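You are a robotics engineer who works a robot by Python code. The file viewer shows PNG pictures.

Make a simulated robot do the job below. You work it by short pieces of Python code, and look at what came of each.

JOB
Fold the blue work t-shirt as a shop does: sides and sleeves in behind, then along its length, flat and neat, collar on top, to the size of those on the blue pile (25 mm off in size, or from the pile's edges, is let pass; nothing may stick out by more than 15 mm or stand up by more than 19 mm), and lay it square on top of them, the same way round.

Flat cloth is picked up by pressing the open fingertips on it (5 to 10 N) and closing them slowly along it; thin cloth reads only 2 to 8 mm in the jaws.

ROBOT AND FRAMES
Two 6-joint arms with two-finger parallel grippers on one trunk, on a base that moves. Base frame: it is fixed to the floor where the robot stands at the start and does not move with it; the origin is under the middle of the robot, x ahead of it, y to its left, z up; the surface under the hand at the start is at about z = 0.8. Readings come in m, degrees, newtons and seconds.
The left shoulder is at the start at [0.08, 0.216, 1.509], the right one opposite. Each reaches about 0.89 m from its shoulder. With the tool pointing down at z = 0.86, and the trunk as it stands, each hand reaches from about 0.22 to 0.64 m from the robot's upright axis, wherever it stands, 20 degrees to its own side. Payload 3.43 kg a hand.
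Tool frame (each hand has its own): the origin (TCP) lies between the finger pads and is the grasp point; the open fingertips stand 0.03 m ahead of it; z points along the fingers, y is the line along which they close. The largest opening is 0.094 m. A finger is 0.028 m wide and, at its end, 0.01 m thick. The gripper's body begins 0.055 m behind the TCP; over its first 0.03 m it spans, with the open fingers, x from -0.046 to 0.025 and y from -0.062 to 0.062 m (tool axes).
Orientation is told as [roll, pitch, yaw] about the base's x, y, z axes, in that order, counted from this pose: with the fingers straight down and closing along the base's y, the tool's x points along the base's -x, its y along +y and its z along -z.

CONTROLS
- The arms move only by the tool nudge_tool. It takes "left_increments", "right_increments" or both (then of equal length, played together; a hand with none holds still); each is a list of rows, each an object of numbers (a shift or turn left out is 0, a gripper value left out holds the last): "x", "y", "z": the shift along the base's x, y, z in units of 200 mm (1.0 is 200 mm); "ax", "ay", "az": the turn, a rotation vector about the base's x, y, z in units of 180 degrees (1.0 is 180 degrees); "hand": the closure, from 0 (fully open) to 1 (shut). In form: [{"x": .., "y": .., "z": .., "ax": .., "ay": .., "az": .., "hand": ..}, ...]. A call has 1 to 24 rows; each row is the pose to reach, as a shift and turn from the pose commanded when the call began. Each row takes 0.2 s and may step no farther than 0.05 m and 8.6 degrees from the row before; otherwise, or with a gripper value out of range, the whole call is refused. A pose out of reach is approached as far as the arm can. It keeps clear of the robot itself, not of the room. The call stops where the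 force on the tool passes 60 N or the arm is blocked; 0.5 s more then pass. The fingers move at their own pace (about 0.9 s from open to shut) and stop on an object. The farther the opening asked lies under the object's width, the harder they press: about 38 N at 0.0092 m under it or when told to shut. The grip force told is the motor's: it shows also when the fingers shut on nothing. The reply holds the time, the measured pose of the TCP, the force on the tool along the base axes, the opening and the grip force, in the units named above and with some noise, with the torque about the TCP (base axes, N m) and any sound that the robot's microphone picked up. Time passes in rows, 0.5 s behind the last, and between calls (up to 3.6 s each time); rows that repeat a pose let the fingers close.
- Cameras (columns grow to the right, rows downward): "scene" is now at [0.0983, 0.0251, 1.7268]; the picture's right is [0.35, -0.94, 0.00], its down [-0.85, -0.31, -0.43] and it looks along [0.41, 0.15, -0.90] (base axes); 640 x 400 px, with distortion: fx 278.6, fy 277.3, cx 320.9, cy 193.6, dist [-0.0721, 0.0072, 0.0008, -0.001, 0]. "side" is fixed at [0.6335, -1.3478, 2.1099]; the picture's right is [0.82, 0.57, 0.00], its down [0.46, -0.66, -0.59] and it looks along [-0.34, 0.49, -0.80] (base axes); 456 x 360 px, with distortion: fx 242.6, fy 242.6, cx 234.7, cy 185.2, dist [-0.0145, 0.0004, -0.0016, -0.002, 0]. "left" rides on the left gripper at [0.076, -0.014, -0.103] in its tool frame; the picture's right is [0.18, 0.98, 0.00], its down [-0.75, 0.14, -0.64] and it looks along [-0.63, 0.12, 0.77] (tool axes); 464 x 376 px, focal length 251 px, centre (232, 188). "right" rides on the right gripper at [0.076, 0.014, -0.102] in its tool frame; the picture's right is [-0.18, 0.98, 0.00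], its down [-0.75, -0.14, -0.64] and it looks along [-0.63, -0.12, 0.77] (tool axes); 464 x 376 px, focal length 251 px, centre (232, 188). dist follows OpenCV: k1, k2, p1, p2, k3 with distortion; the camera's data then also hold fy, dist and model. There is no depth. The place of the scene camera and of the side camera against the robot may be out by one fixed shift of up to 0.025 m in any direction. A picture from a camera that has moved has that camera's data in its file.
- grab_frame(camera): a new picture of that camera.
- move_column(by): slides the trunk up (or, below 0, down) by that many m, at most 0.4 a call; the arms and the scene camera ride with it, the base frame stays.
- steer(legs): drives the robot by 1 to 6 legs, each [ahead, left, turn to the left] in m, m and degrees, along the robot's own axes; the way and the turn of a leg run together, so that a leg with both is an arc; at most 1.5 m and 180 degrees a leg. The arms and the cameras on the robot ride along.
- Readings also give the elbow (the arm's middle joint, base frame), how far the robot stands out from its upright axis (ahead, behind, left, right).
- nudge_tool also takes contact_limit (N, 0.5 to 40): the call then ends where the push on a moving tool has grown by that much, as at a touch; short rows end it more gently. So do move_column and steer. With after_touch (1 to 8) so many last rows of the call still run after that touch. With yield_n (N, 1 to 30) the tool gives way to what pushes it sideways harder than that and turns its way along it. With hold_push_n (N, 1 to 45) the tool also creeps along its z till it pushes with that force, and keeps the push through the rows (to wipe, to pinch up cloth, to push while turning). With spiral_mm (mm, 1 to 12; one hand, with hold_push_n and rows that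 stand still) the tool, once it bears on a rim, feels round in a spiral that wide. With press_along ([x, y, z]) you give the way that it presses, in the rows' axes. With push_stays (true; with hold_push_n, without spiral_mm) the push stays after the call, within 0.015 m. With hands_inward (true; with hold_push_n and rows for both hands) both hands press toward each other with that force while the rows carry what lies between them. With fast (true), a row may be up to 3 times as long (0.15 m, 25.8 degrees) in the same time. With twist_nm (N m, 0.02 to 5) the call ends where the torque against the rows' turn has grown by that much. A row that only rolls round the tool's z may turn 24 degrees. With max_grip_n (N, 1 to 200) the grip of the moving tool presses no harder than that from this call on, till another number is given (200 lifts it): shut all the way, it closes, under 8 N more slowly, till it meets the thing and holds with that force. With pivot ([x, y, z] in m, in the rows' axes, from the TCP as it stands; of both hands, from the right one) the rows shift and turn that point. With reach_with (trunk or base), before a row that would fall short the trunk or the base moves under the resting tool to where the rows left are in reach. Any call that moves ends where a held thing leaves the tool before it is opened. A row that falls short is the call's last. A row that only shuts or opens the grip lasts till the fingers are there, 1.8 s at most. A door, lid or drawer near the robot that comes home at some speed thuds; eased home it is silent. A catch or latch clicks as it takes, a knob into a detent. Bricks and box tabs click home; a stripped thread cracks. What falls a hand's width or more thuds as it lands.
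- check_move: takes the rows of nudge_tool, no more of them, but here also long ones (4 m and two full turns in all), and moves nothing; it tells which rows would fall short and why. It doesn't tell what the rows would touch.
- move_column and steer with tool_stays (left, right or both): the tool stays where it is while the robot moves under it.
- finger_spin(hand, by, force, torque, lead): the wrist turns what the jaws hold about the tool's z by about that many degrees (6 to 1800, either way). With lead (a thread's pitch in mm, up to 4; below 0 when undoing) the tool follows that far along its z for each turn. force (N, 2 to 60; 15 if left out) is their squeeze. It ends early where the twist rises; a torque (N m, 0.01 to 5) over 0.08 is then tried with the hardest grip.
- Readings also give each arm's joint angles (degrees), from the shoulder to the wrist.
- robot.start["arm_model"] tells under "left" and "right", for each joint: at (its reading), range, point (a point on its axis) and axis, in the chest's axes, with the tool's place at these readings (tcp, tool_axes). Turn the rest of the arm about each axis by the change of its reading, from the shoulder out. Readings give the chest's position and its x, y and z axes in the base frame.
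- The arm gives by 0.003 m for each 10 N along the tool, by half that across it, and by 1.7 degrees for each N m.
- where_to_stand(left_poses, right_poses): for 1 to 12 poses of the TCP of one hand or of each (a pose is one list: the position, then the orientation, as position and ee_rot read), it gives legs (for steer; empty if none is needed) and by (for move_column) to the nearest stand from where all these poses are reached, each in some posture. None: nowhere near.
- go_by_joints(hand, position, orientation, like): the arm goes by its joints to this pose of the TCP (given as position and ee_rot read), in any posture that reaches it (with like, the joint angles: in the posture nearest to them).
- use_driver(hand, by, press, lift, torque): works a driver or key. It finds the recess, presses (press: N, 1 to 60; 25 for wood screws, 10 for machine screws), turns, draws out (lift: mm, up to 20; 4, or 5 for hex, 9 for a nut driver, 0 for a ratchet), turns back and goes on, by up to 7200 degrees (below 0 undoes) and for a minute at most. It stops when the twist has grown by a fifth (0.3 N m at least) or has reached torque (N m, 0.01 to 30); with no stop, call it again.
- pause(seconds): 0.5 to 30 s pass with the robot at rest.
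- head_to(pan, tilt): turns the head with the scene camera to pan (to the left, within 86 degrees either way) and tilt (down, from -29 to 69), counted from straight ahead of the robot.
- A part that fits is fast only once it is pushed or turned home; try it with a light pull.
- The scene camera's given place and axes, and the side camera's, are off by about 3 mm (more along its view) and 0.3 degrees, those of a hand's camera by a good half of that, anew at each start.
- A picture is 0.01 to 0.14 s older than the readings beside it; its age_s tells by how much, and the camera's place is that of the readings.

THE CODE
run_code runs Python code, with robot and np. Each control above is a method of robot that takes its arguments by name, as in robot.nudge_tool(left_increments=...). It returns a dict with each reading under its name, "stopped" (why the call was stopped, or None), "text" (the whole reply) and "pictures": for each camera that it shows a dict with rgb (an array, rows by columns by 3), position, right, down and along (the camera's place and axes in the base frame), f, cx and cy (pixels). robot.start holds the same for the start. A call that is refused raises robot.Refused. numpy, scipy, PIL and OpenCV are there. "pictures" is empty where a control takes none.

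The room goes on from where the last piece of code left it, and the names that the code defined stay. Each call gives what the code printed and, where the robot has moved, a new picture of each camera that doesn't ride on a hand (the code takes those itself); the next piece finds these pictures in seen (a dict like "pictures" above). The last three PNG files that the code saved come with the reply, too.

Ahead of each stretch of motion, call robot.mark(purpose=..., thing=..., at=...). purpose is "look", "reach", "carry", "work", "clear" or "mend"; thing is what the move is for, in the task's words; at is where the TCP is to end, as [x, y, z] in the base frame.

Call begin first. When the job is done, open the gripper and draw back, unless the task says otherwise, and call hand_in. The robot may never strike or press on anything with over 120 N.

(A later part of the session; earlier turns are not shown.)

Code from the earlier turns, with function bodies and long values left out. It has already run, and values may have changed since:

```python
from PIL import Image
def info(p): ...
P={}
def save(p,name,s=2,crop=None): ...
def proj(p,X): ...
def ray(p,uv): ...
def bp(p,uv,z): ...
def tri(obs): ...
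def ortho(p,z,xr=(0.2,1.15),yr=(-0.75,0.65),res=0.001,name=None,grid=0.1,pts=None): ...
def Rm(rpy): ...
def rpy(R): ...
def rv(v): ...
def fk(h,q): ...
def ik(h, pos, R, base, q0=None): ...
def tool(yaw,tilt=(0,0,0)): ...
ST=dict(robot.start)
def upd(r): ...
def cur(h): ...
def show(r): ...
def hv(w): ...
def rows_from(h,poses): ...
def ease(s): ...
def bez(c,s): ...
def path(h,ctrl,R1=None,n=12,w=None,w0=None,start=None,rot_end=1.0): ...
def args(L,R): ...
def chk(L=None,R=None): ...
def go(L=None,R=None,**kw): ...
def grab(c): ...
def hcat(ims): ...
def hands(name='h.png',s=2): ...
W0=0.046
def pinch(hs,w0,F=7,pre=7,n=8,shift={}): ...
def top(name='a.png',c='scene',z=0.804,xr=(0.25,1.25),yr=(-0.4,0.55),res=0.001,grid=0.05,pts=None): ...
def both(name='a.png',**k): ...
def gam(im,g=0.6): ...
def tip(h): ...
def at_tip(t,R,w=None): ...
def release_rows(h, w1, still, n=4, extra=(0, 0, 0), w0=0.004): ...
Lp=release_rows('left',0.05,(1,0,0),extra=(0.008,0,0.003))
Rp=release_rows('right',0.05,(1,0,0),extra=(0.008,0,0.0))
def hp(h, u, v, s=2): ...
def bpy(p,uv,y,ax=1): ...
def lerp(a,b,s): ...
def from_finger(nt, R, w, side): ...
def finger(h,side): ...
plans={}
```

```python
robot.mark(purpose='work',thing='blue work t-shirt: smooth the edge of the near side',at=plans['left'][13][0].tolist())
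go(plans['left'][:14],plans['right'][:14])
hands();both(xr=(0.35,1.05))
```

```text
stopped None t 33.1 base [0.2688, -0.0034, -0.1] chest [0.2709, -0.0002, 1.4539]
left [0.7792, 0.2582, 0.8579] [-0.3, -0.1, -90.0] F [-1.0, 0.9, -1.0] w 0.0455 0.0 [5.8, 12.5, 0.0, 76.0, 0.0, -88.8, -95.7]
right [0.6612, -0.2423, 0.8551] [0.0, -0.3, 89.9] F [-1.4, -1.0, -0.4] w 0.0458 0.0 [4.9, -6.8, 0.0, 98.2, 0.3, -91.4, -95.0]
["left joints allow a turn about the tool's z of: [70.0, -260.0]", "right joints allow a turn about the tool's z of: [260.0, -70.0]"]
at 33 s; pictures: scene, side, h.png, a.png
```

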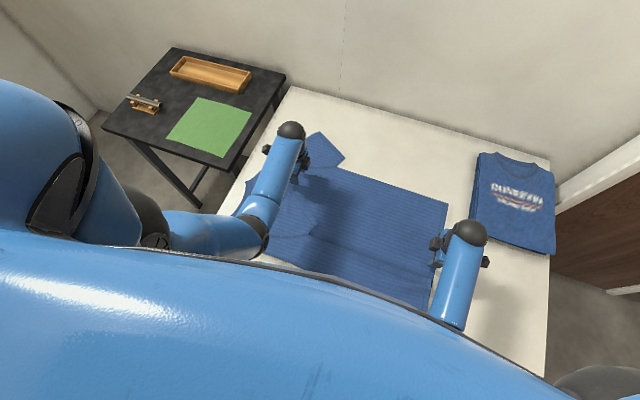

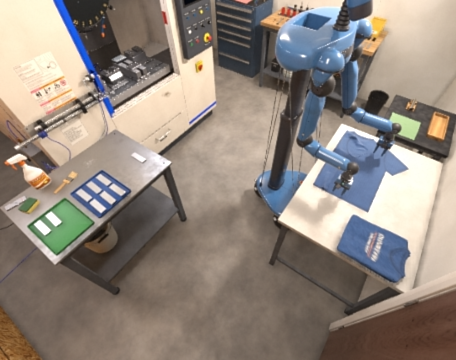

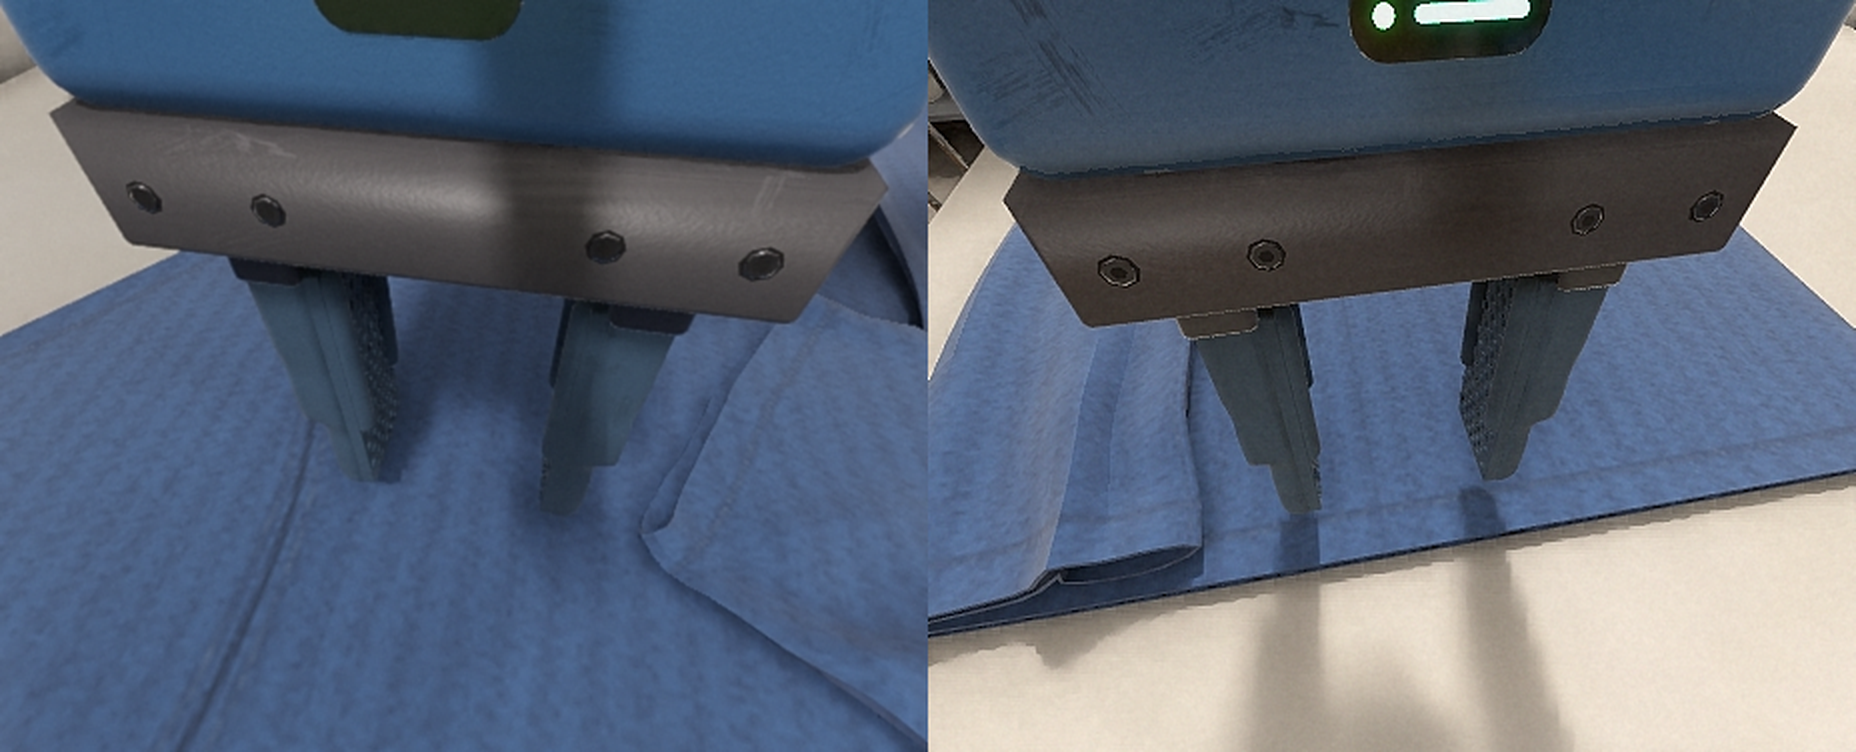

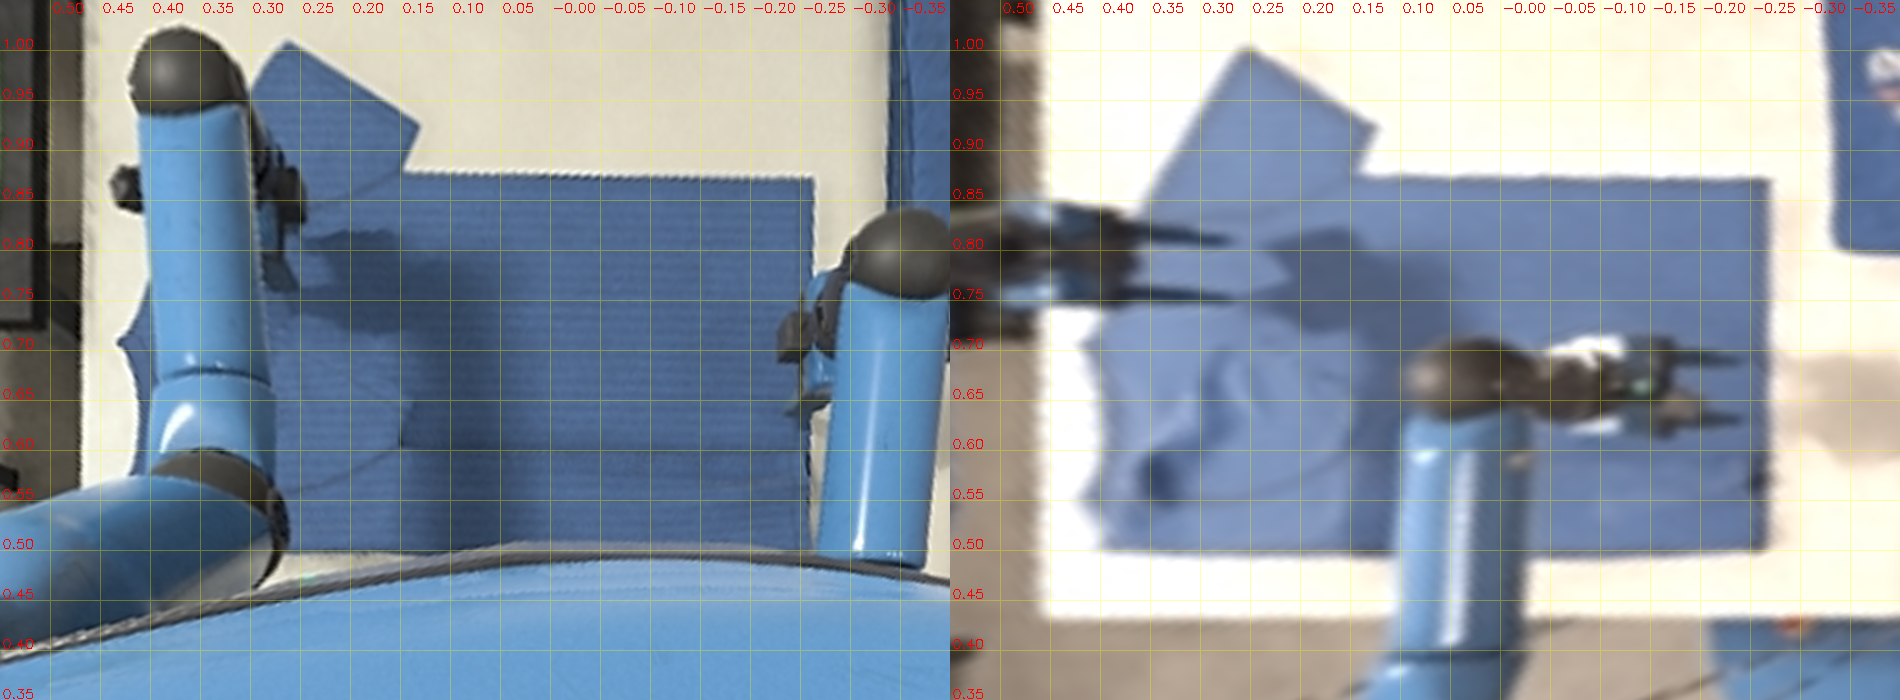

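```python
gL=np.array([0.965,0.253,0.982]);gR=np.array([0.844,-0.243,0.982])
Lp=path('left',[cur('left')[0]+[0.06,0,0.08],gL],tool(-90),n=8,w=W0)
Rp=path('right',[cur('right')[0]+[0.06,0,0.08],gR],tool(90),n=8,w=W0)
r=chk(Lp,Rp)
if 'fall short' not in r['text']:
    robot.mark(purpose='reach',thing='blue work t-shirt: far sleeve and far hem corner',at=[0.965,0.253,0.838])
    go(Lp,Rp)
    hands();both(xr=(0.35,1.05))
    a=ortho(P['left'],0.804,xr=(0.6,1.1),yr=(0.05,0.55),res=0.0007,grid=0.02)
    b=ortho(P['right'],0.804,xr=(0.6,1.1),yr=(-0.65,-0.1),res=0.0007,grid=0.02)
    Image.fromarray(hcat([a,b])).save('b.png')
```

```text
every row is in reach
stopped None t 35.3 base [0.2688, -0.0034, -0.1] chest [0.2704, -0.0001, 1.4539]
left [0.9645, 0.253, 0.9818] [0.2, 0.1, -90.0] F [1.1, -0.6, 0.4] w 0.0455 0.0 [3.6, 49.7, 0.0, 35.9, -0.1, -85.5, -93.4]
right [0.844, -0.2428, 0.9827] [0.3, 0.2, 90.2] F [-0.2, -1.0, -1.3] w 0.0458 0.0 [2.9, 23.8, 0.0, 82.0, -0.2, -106.0, -93.3]
["left joints allow a turn about the tool's z of: [70.0, -260.0]", "right joints allow a turn about the tool's z of: [260.0, -70.0]"]
at 35 s; pictures: scene, side, h.png, a.png, b.png
```

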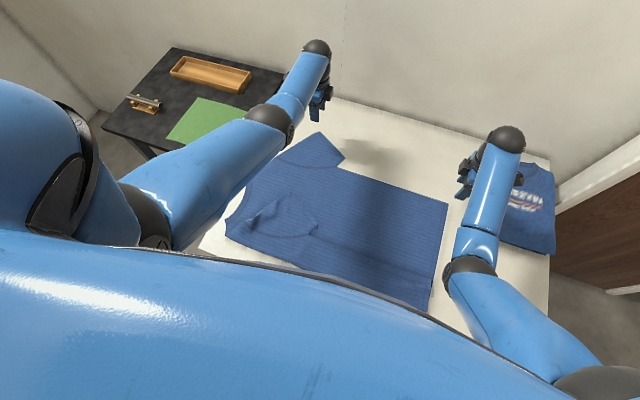

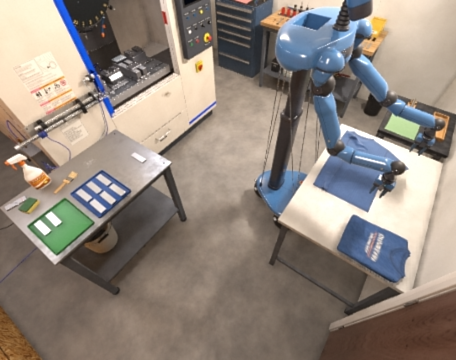

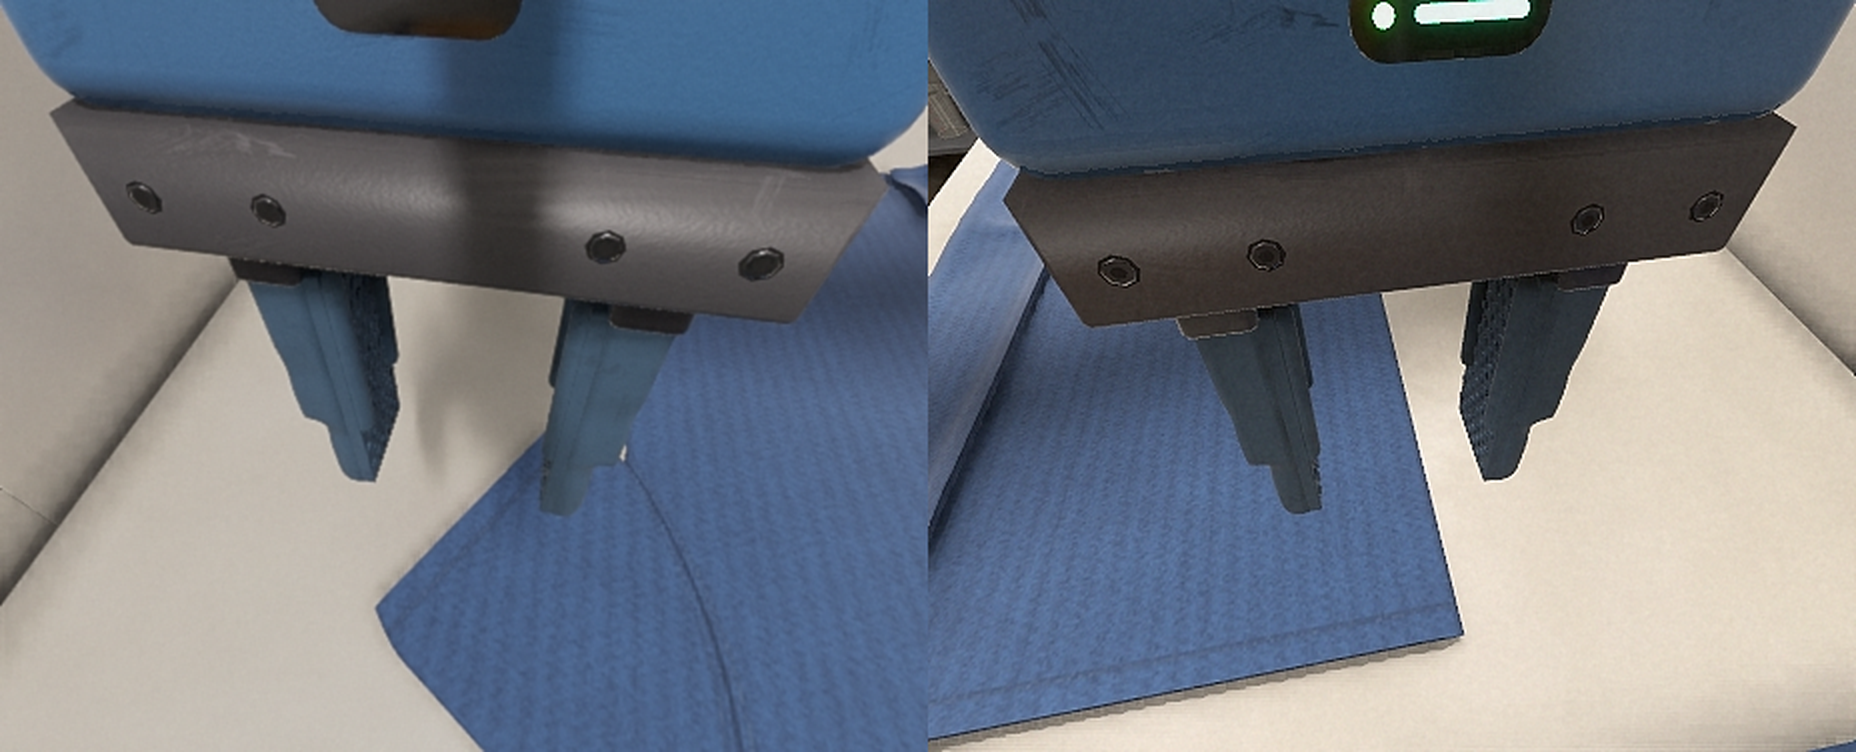

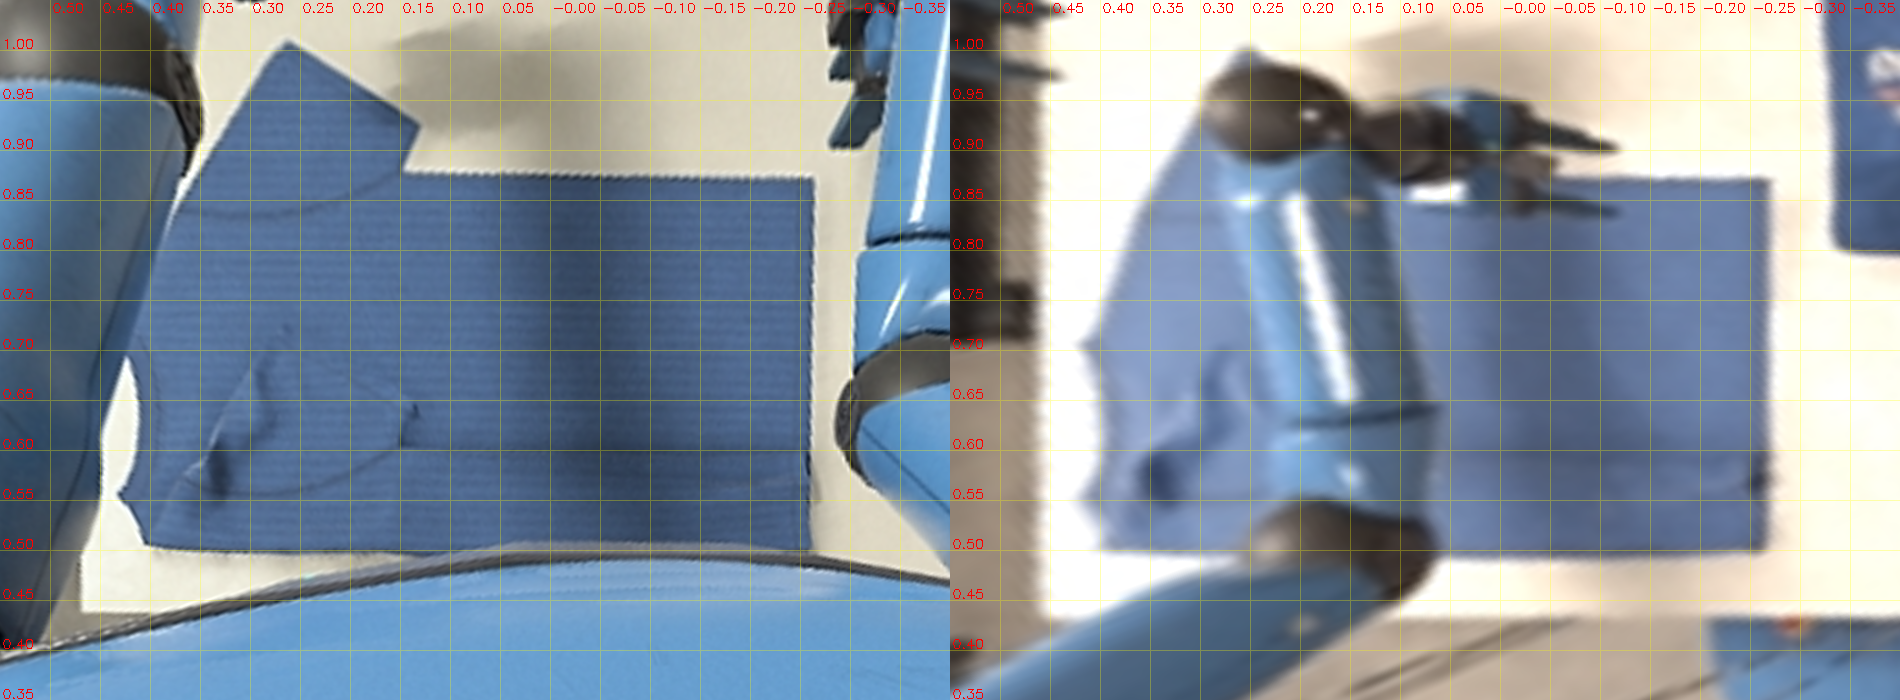

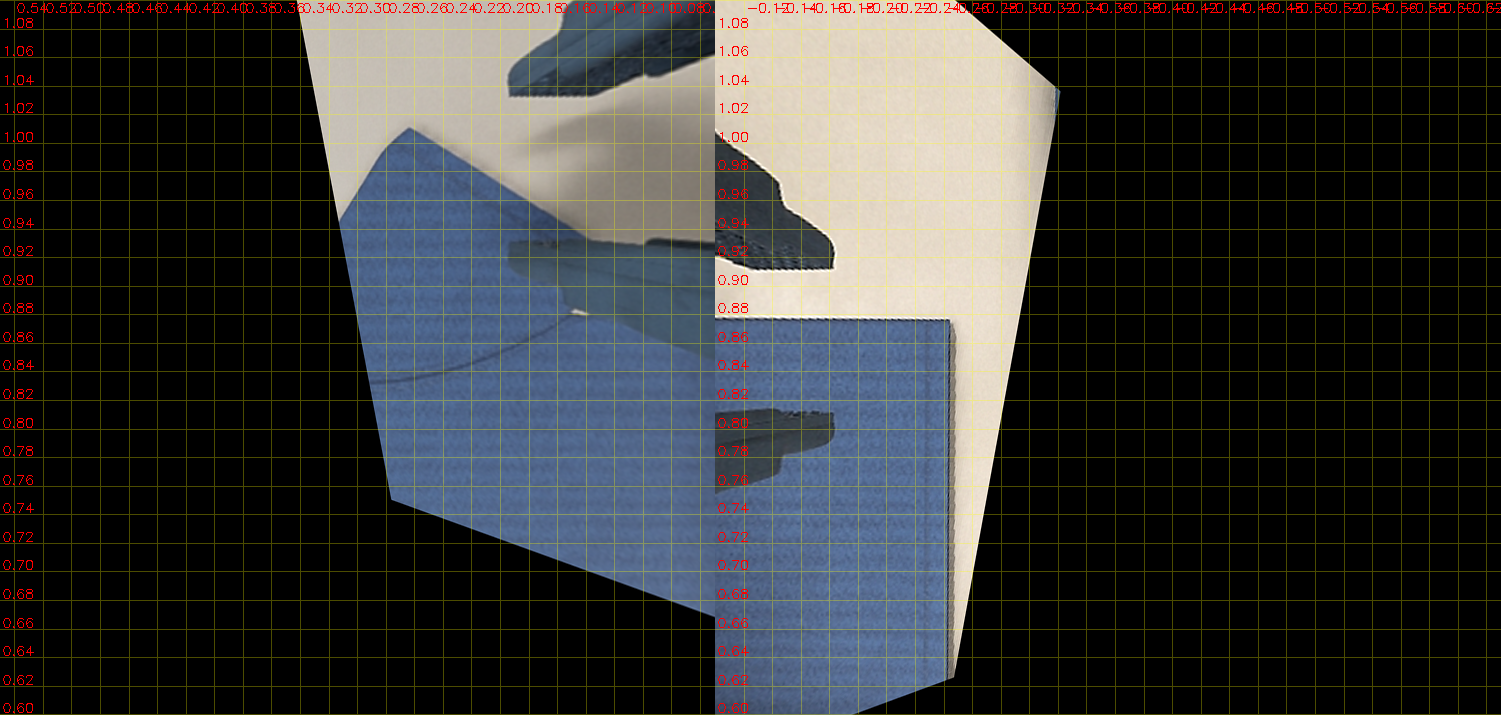

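```python
def enh(im,lo=20,hi=190): return np.clip((im.astype(float)-lo)/(hi-lo)*255,0,255).astype(np.uint8)
def avg(c,n=4):
    ps=[grab(c) for _ in range(n)];p=dict(ps[-1]);p['rgb']=np.mean([q['rgb'] for q in ps],0).astype(np.uint8);P[c]=p;return p
s=avg('scene');sd=avg('side')
save(enh(s['rgb'],30,160),'a.png',9,(215,165,345,275))
save(enh(sd['rgb'],60,220),'b.png',14,(325,120,395,175))
```

```text
at 35 s; pictures: a.png, b.png
```

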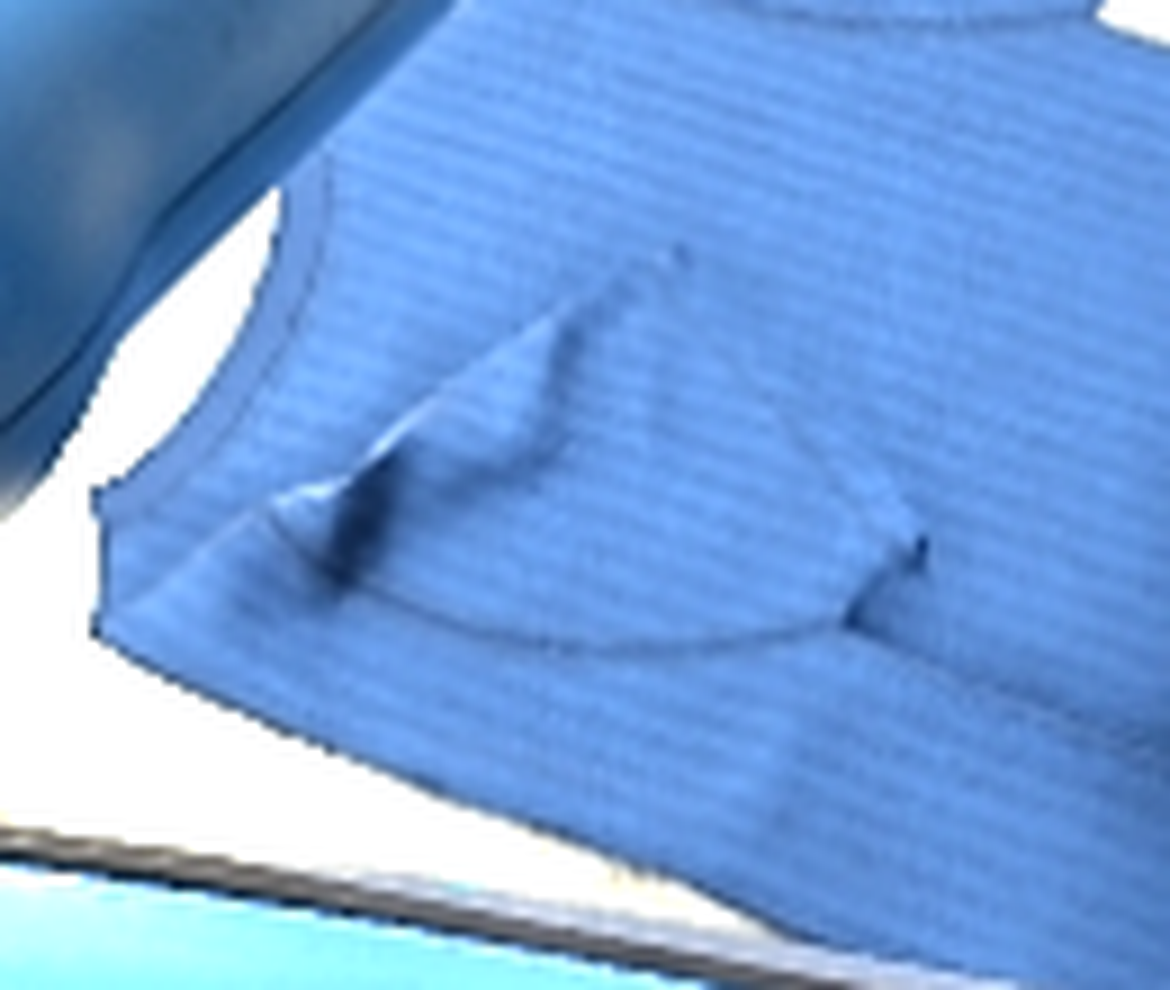

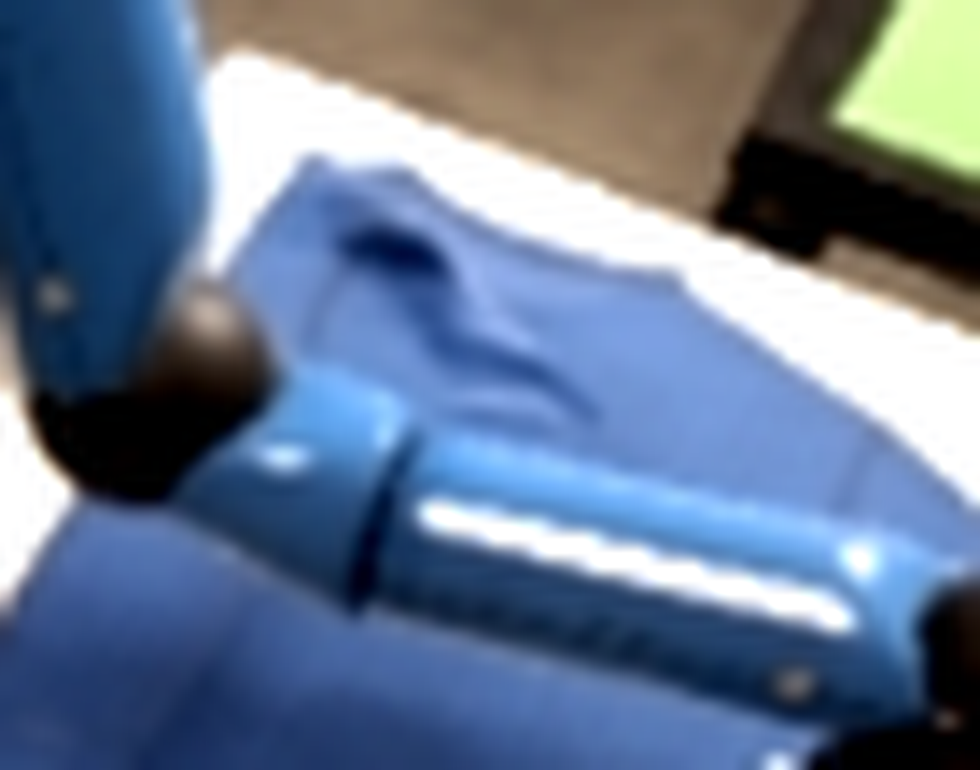

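```python
show(upd(robot.move_column(by=-0.137)))
hands()
```

```text
stopped None t 37.5 base [0.2688, -0.0034, -0.1] chest [0.2706, -0.0002, 1.3165]
left [0.9649, 0.253, 0.8453] [0.2, 0.1, -90.0] F [-0.3, 0.8, 0.4] w 0.0455 0.0 [3.6, 49.7, 0.0, 36.2, -0.1, -85.7, -93.4]
right [0.8444, -0.2427, 0.8464] [0.2, 0.2, 90.2] F [-1.2, -1.3, -1.3] w 0.0458 0.0 [2.9, 23.8, 0.0, 82.2, -0.2, -106.2, -93.3]
at 38 s; pictures: scene, side, h.png
```

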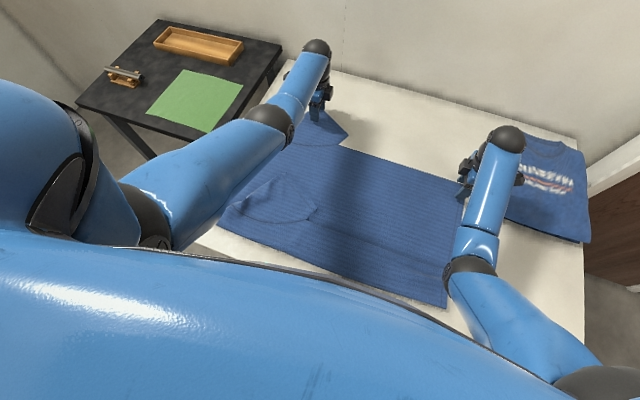

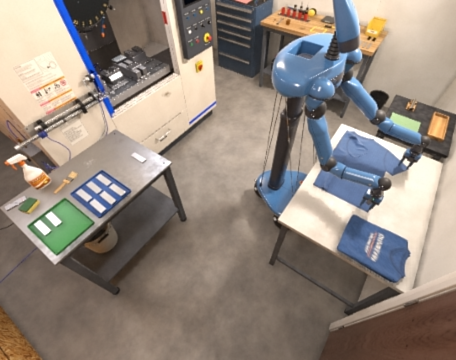

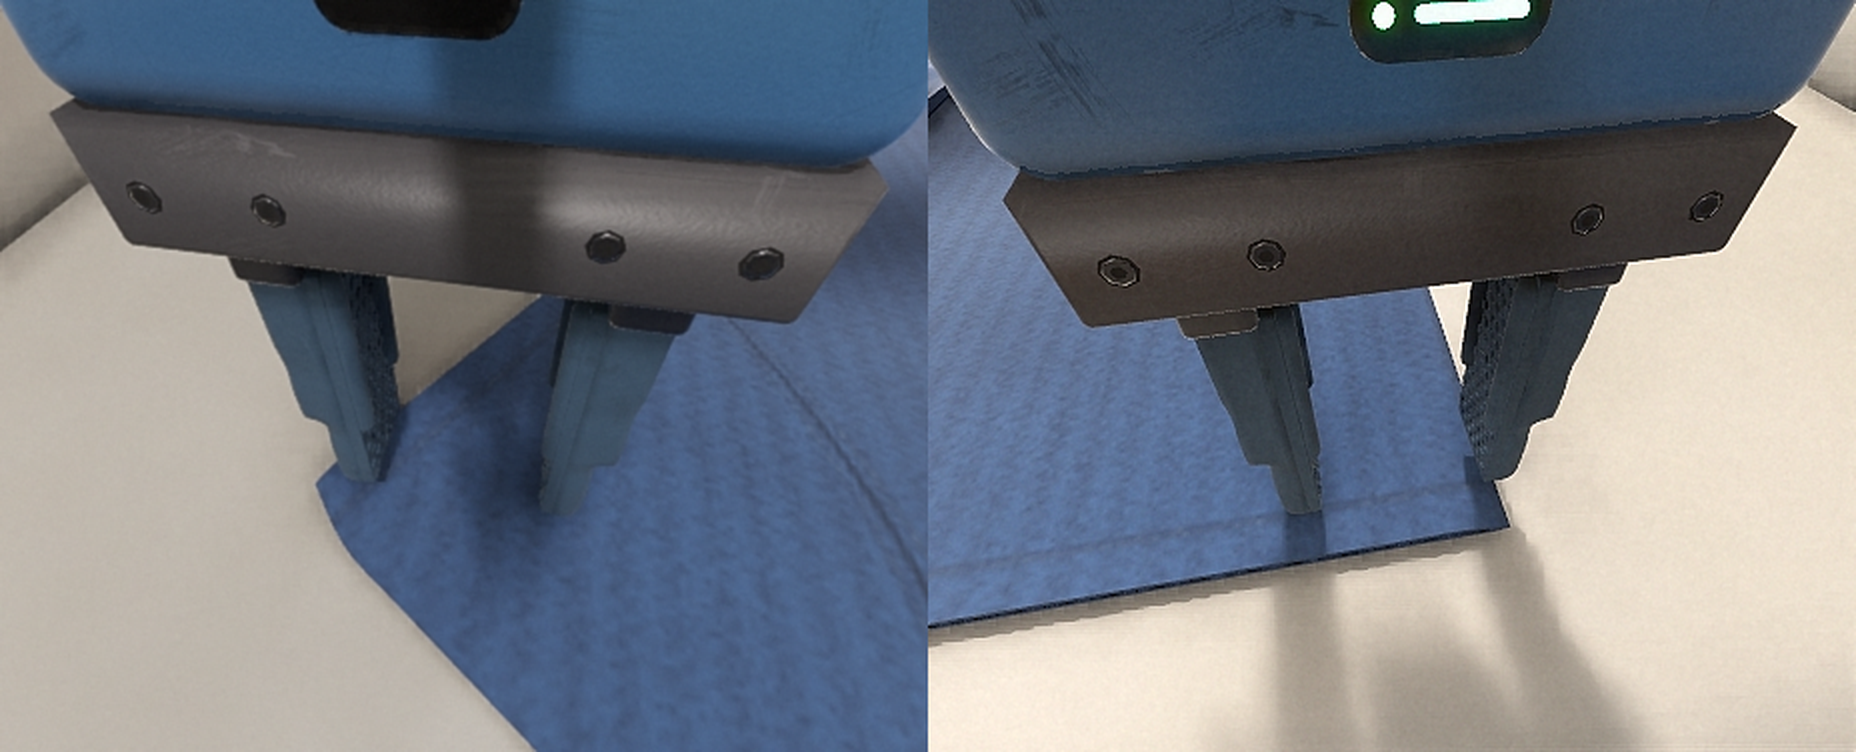

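```python
robot.mark(purpose='reach',thing='blue work t-shirt: pinch far sleeve and far hem corner',at=[0.968,0.256,0.832])
pinch(['left','right'],W0,pre=6,shift={'left':[0.003,0.003,-0.009],'right':[0.002,0,-0.010]})
hands();both(xr=(0.35,1.05))
```

```text
stopped None t 57.2 base [0.2688, -0.0034, -0.1] chest [0.2685, -0.0001, 1.3164]
left [0.9679, 0.2568, 0.8324] [0.5, 0.2, -89.9] F [-0.6, 0.4, 8.4] w 0.0043 9.4 [3.9, 53.0, 0.0, 27.0, -0.2, -79.5, -93.7]
right [0.8455, -0.2422, 0.8318] [0.1, 0.5, 90.3] F [-2.1, -0.7, 6.2] w 0.0052 9.9 [2.7, 23.8, 0.0, 79.3, -0.5, -103.3, -93.2]
["left joints allow a turn about the tool's z of: [70.0, -260.0]", "right joints allow a turn about the tool's z of: [260.0, -70.0]"]
at 57 s; pictures: scene, side, h.png, a.png
```

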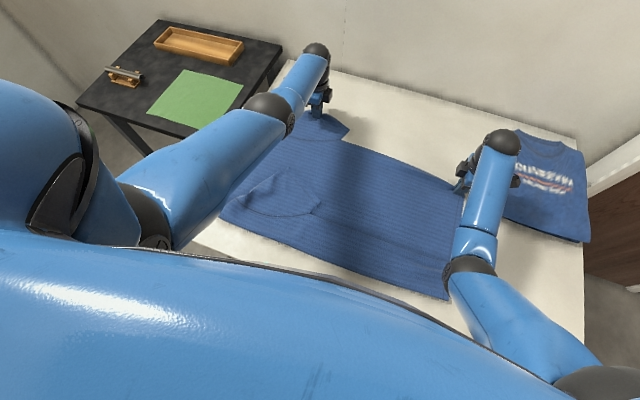

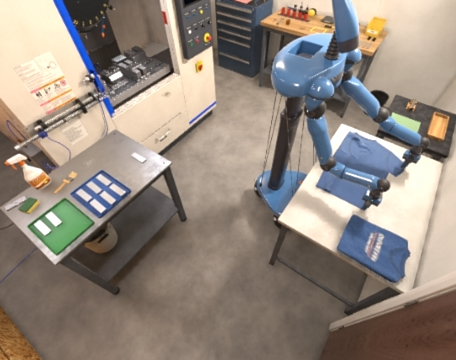

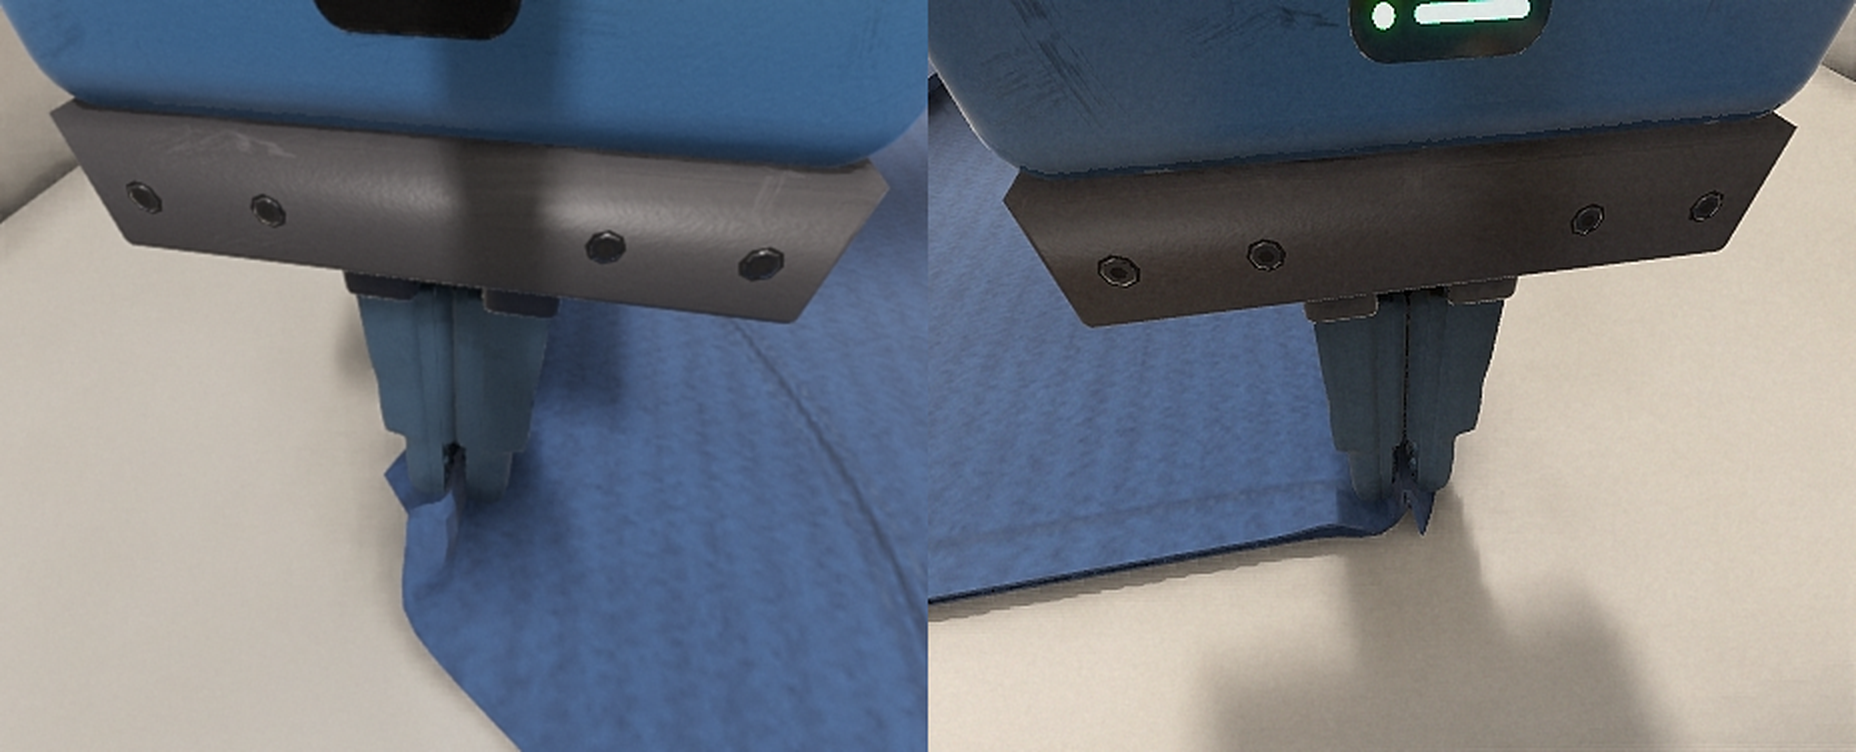

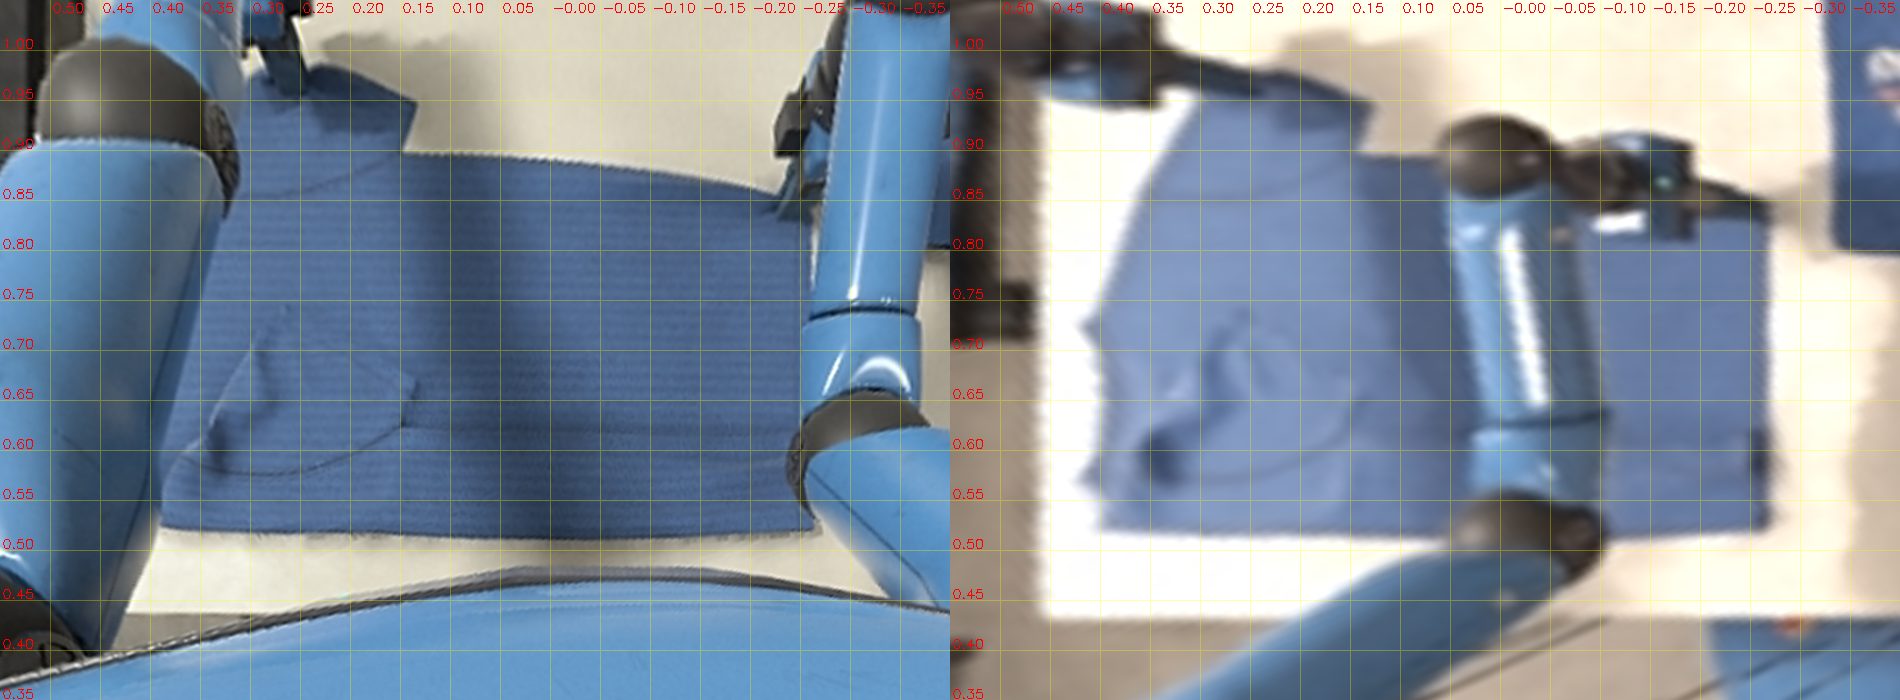

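```python
tL=tip('left');tR=tip('right')
eL=np.array([0.631,0.2555,0.824]);eR=np.array([0.738,-0.2425,0.817])
Lp=[];Rp=[];n=24
for i in range(1,n+1):
    s=ease(i/n);a=np.pi*s
    for t0,e,yaw,T,lst in((tL,eL,-90,-35,Lp),(tR,eR,90,-35,Rp)):
        Rr=abs(e[0]-t0[0])/2;u=(1-np.cos(a))/2
        zb=(t0[2]+0.006)*(1-u)+e[2]*u
        t=np.array([t0[0]+(e[0]-t0[0])*u,t0[1]+(e[1]-t0[1])*u,zb+0.8*Rr*np.sin(a)])
        lst.append(at_tip(t,tool(yaw,(0,T*min(1,s*1.3),0)),0))
r=chk(Lp,Rp)
if 'fall short' not in r['text']:
    robot.mark(purpose='work',thing='blue work t-shirt: fold the far side over',at=Lp[-1][0].tolist())
    go(Lp,Rp)
    hands();both(xr=(0.35,1.05))
```

```text
every row is in reach
stopped None t 62.4 base [0.2688, -0.0034, -0.1] chest [0.2706, -0.0001, 1.3164]
left [0.6133, 0.2549, 0.8438] [34.7, -0.2, -90.4] F [-0.3, -0.4, 0.0] w 0.0041 9.4 [15.8, -33.3, 0.0, 133.4, 10.0, -66.9, -107.3]
right [0.7211, -0.2432, 0.8374] [-34.7, -0.4, 90.1] F [-1.3, 0.1, 1.0] w 0.0049 9.0 [6.4, -15.3, 0.0, 120.8, 4.3, -71.0, -96.6]
["left joints allow a turn about the tool's z of: [60.0, -270.0]", "right joints allow a turn about the tool's z of: [260.0, -70.0]"]
at 63 s; pictures: scene, side, h.png, a.png
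```

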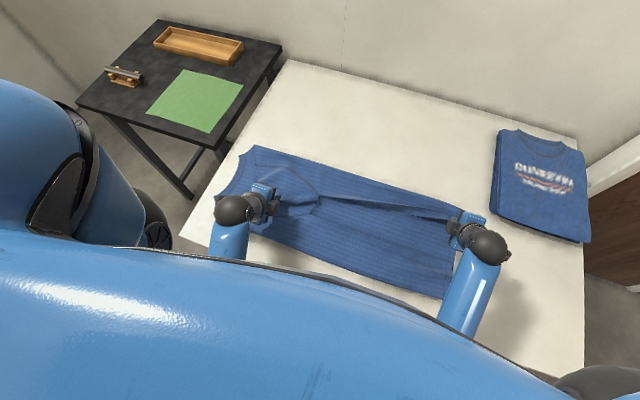

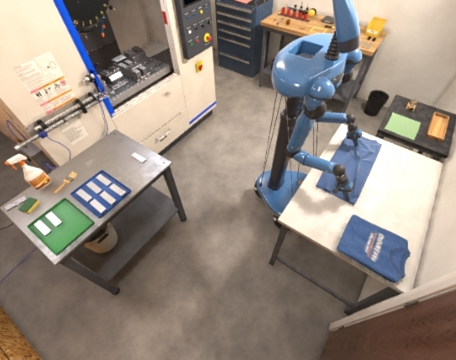

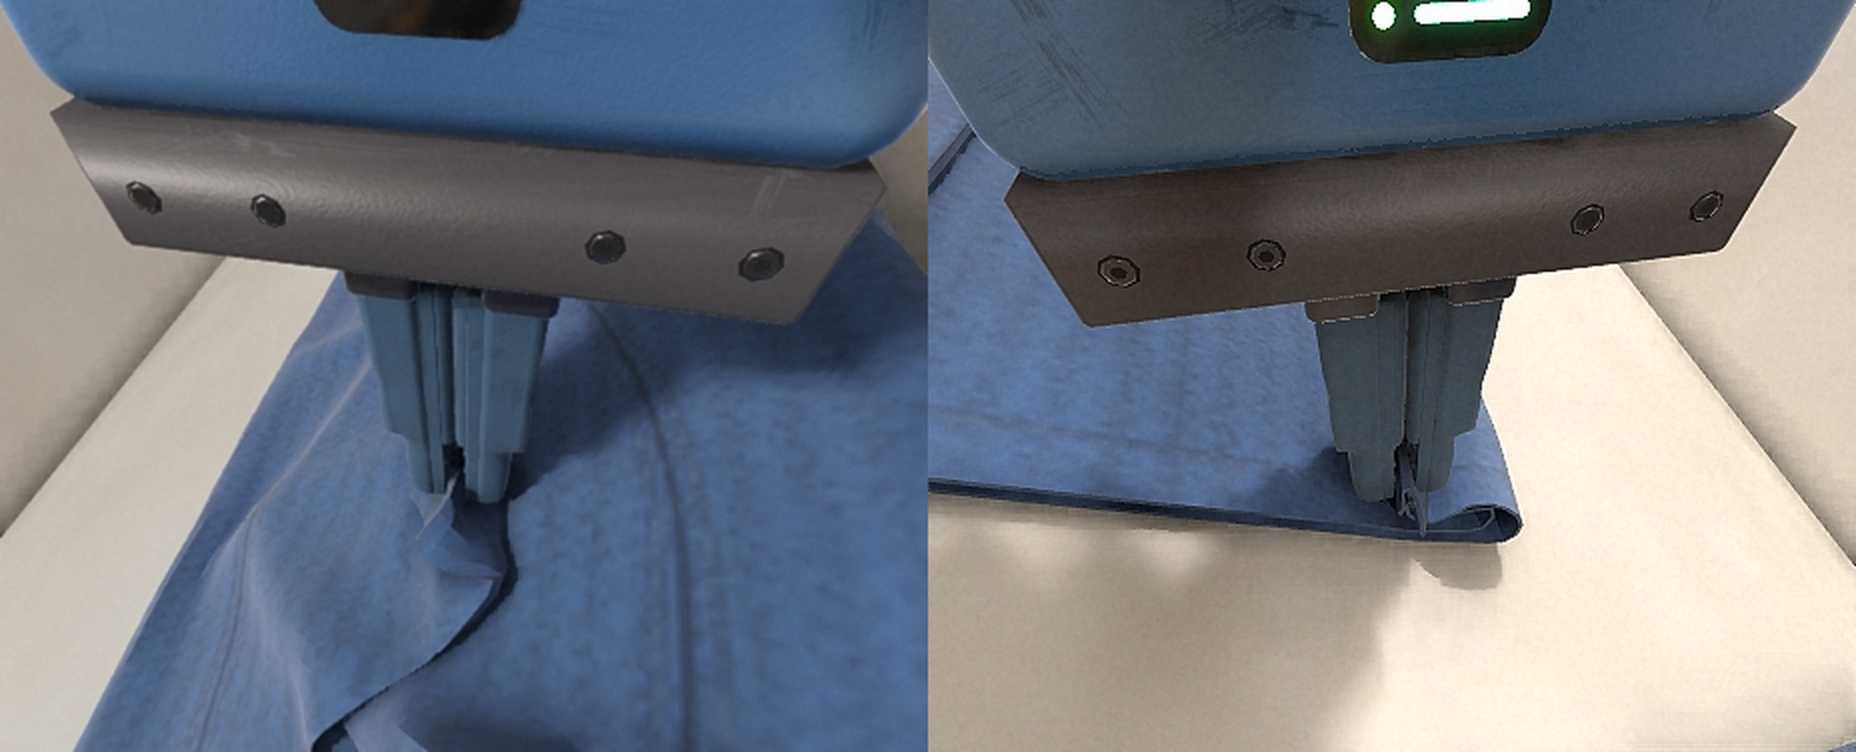

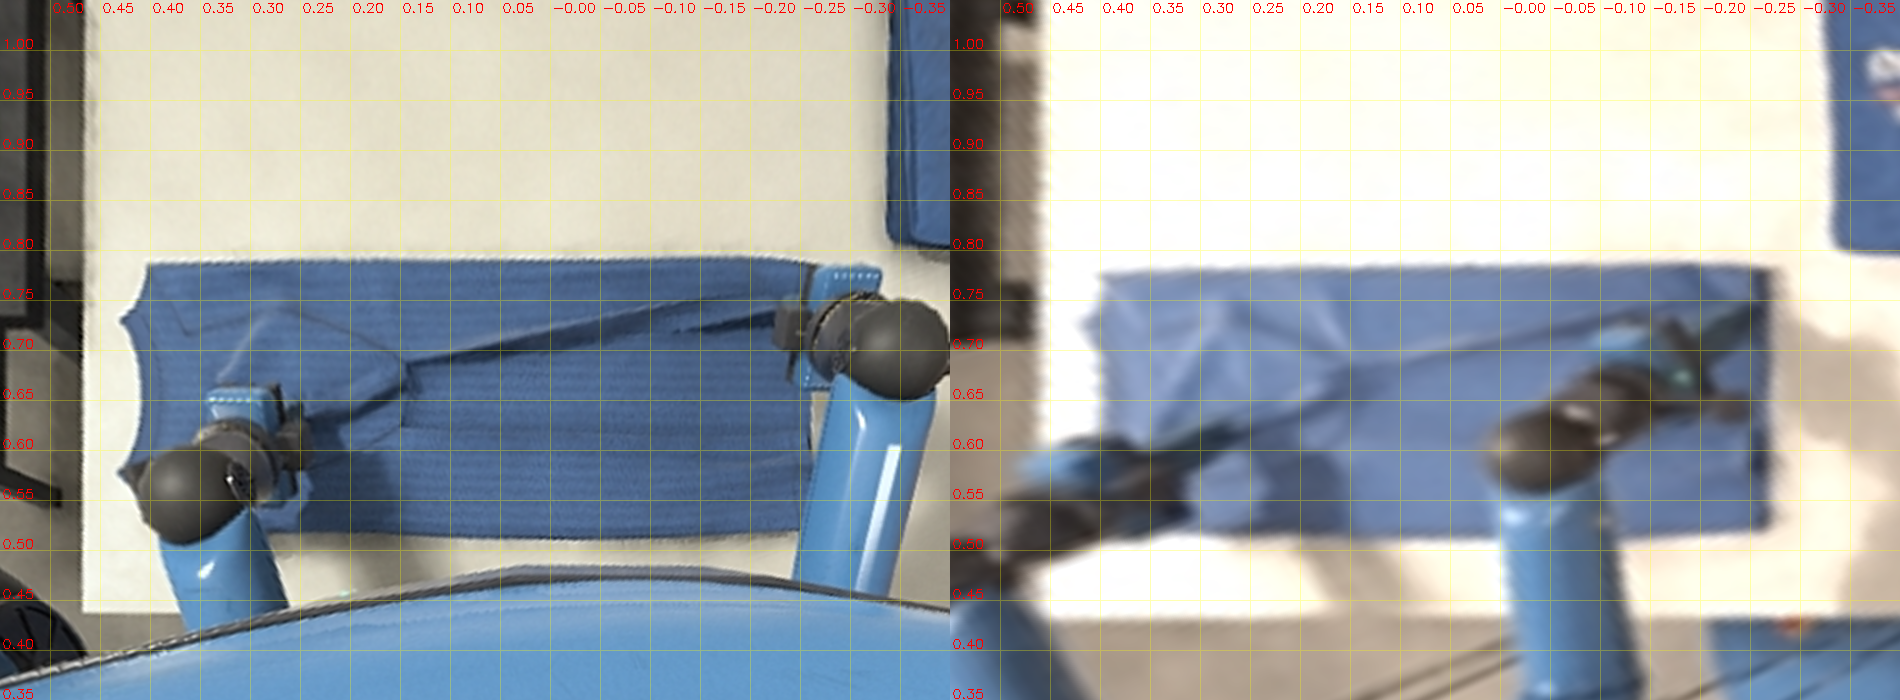

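```python
Lp=release_rows('left',0.05,(-1,0,0),extra=(-0.010,0,0.003));Rp=release_rows('right',0.05,(-1,0,0),extra=(-0.012,0,0.002))
r=chk(Lp,Rp)
robot.mark(purpose='clear',thing='blue work t-shirt: let go of the far side',at=Lp[-1][0].tolist())
go(Lp,Rp)
hands()
print(finger('left',(1,0,0)),finger('right',(1,0,0)))
```

```text
every row is in reach
stopped None t 63.9 base [0.2688, -0.0034, -0.1] chest [0.2708, -0.0002, 1.3164]
left [0.6223, 0.2548, 0.8597] [34.6, -0.1, -90.4] F [-0.4, -0.8, -0.4] w 0.0499 0.1 [14.8, -31.4, 0.0, 135.3, 9.2, -70.5, -105.6]
right [0.7275, -0.2432, 0.8524] [-34.8, -0.4, 90.1] F [-1.5, -0.4, 0.1] w 0.0499 0.1 [6.2, -14.0, 0.0, 122.3, 4.1, -73.8, -96.2]
["left joints allow a turn about the tool's z of: [60.0, -270.0]", "right joints allow a turn about the tool's z of: [260.0, -70.0]"]
[0.65987152 0.25451932 0.84917363] [ 0.7651089  -0.24306179  0.84200508]
at 64 s; pictures: scene, side, h.png
```

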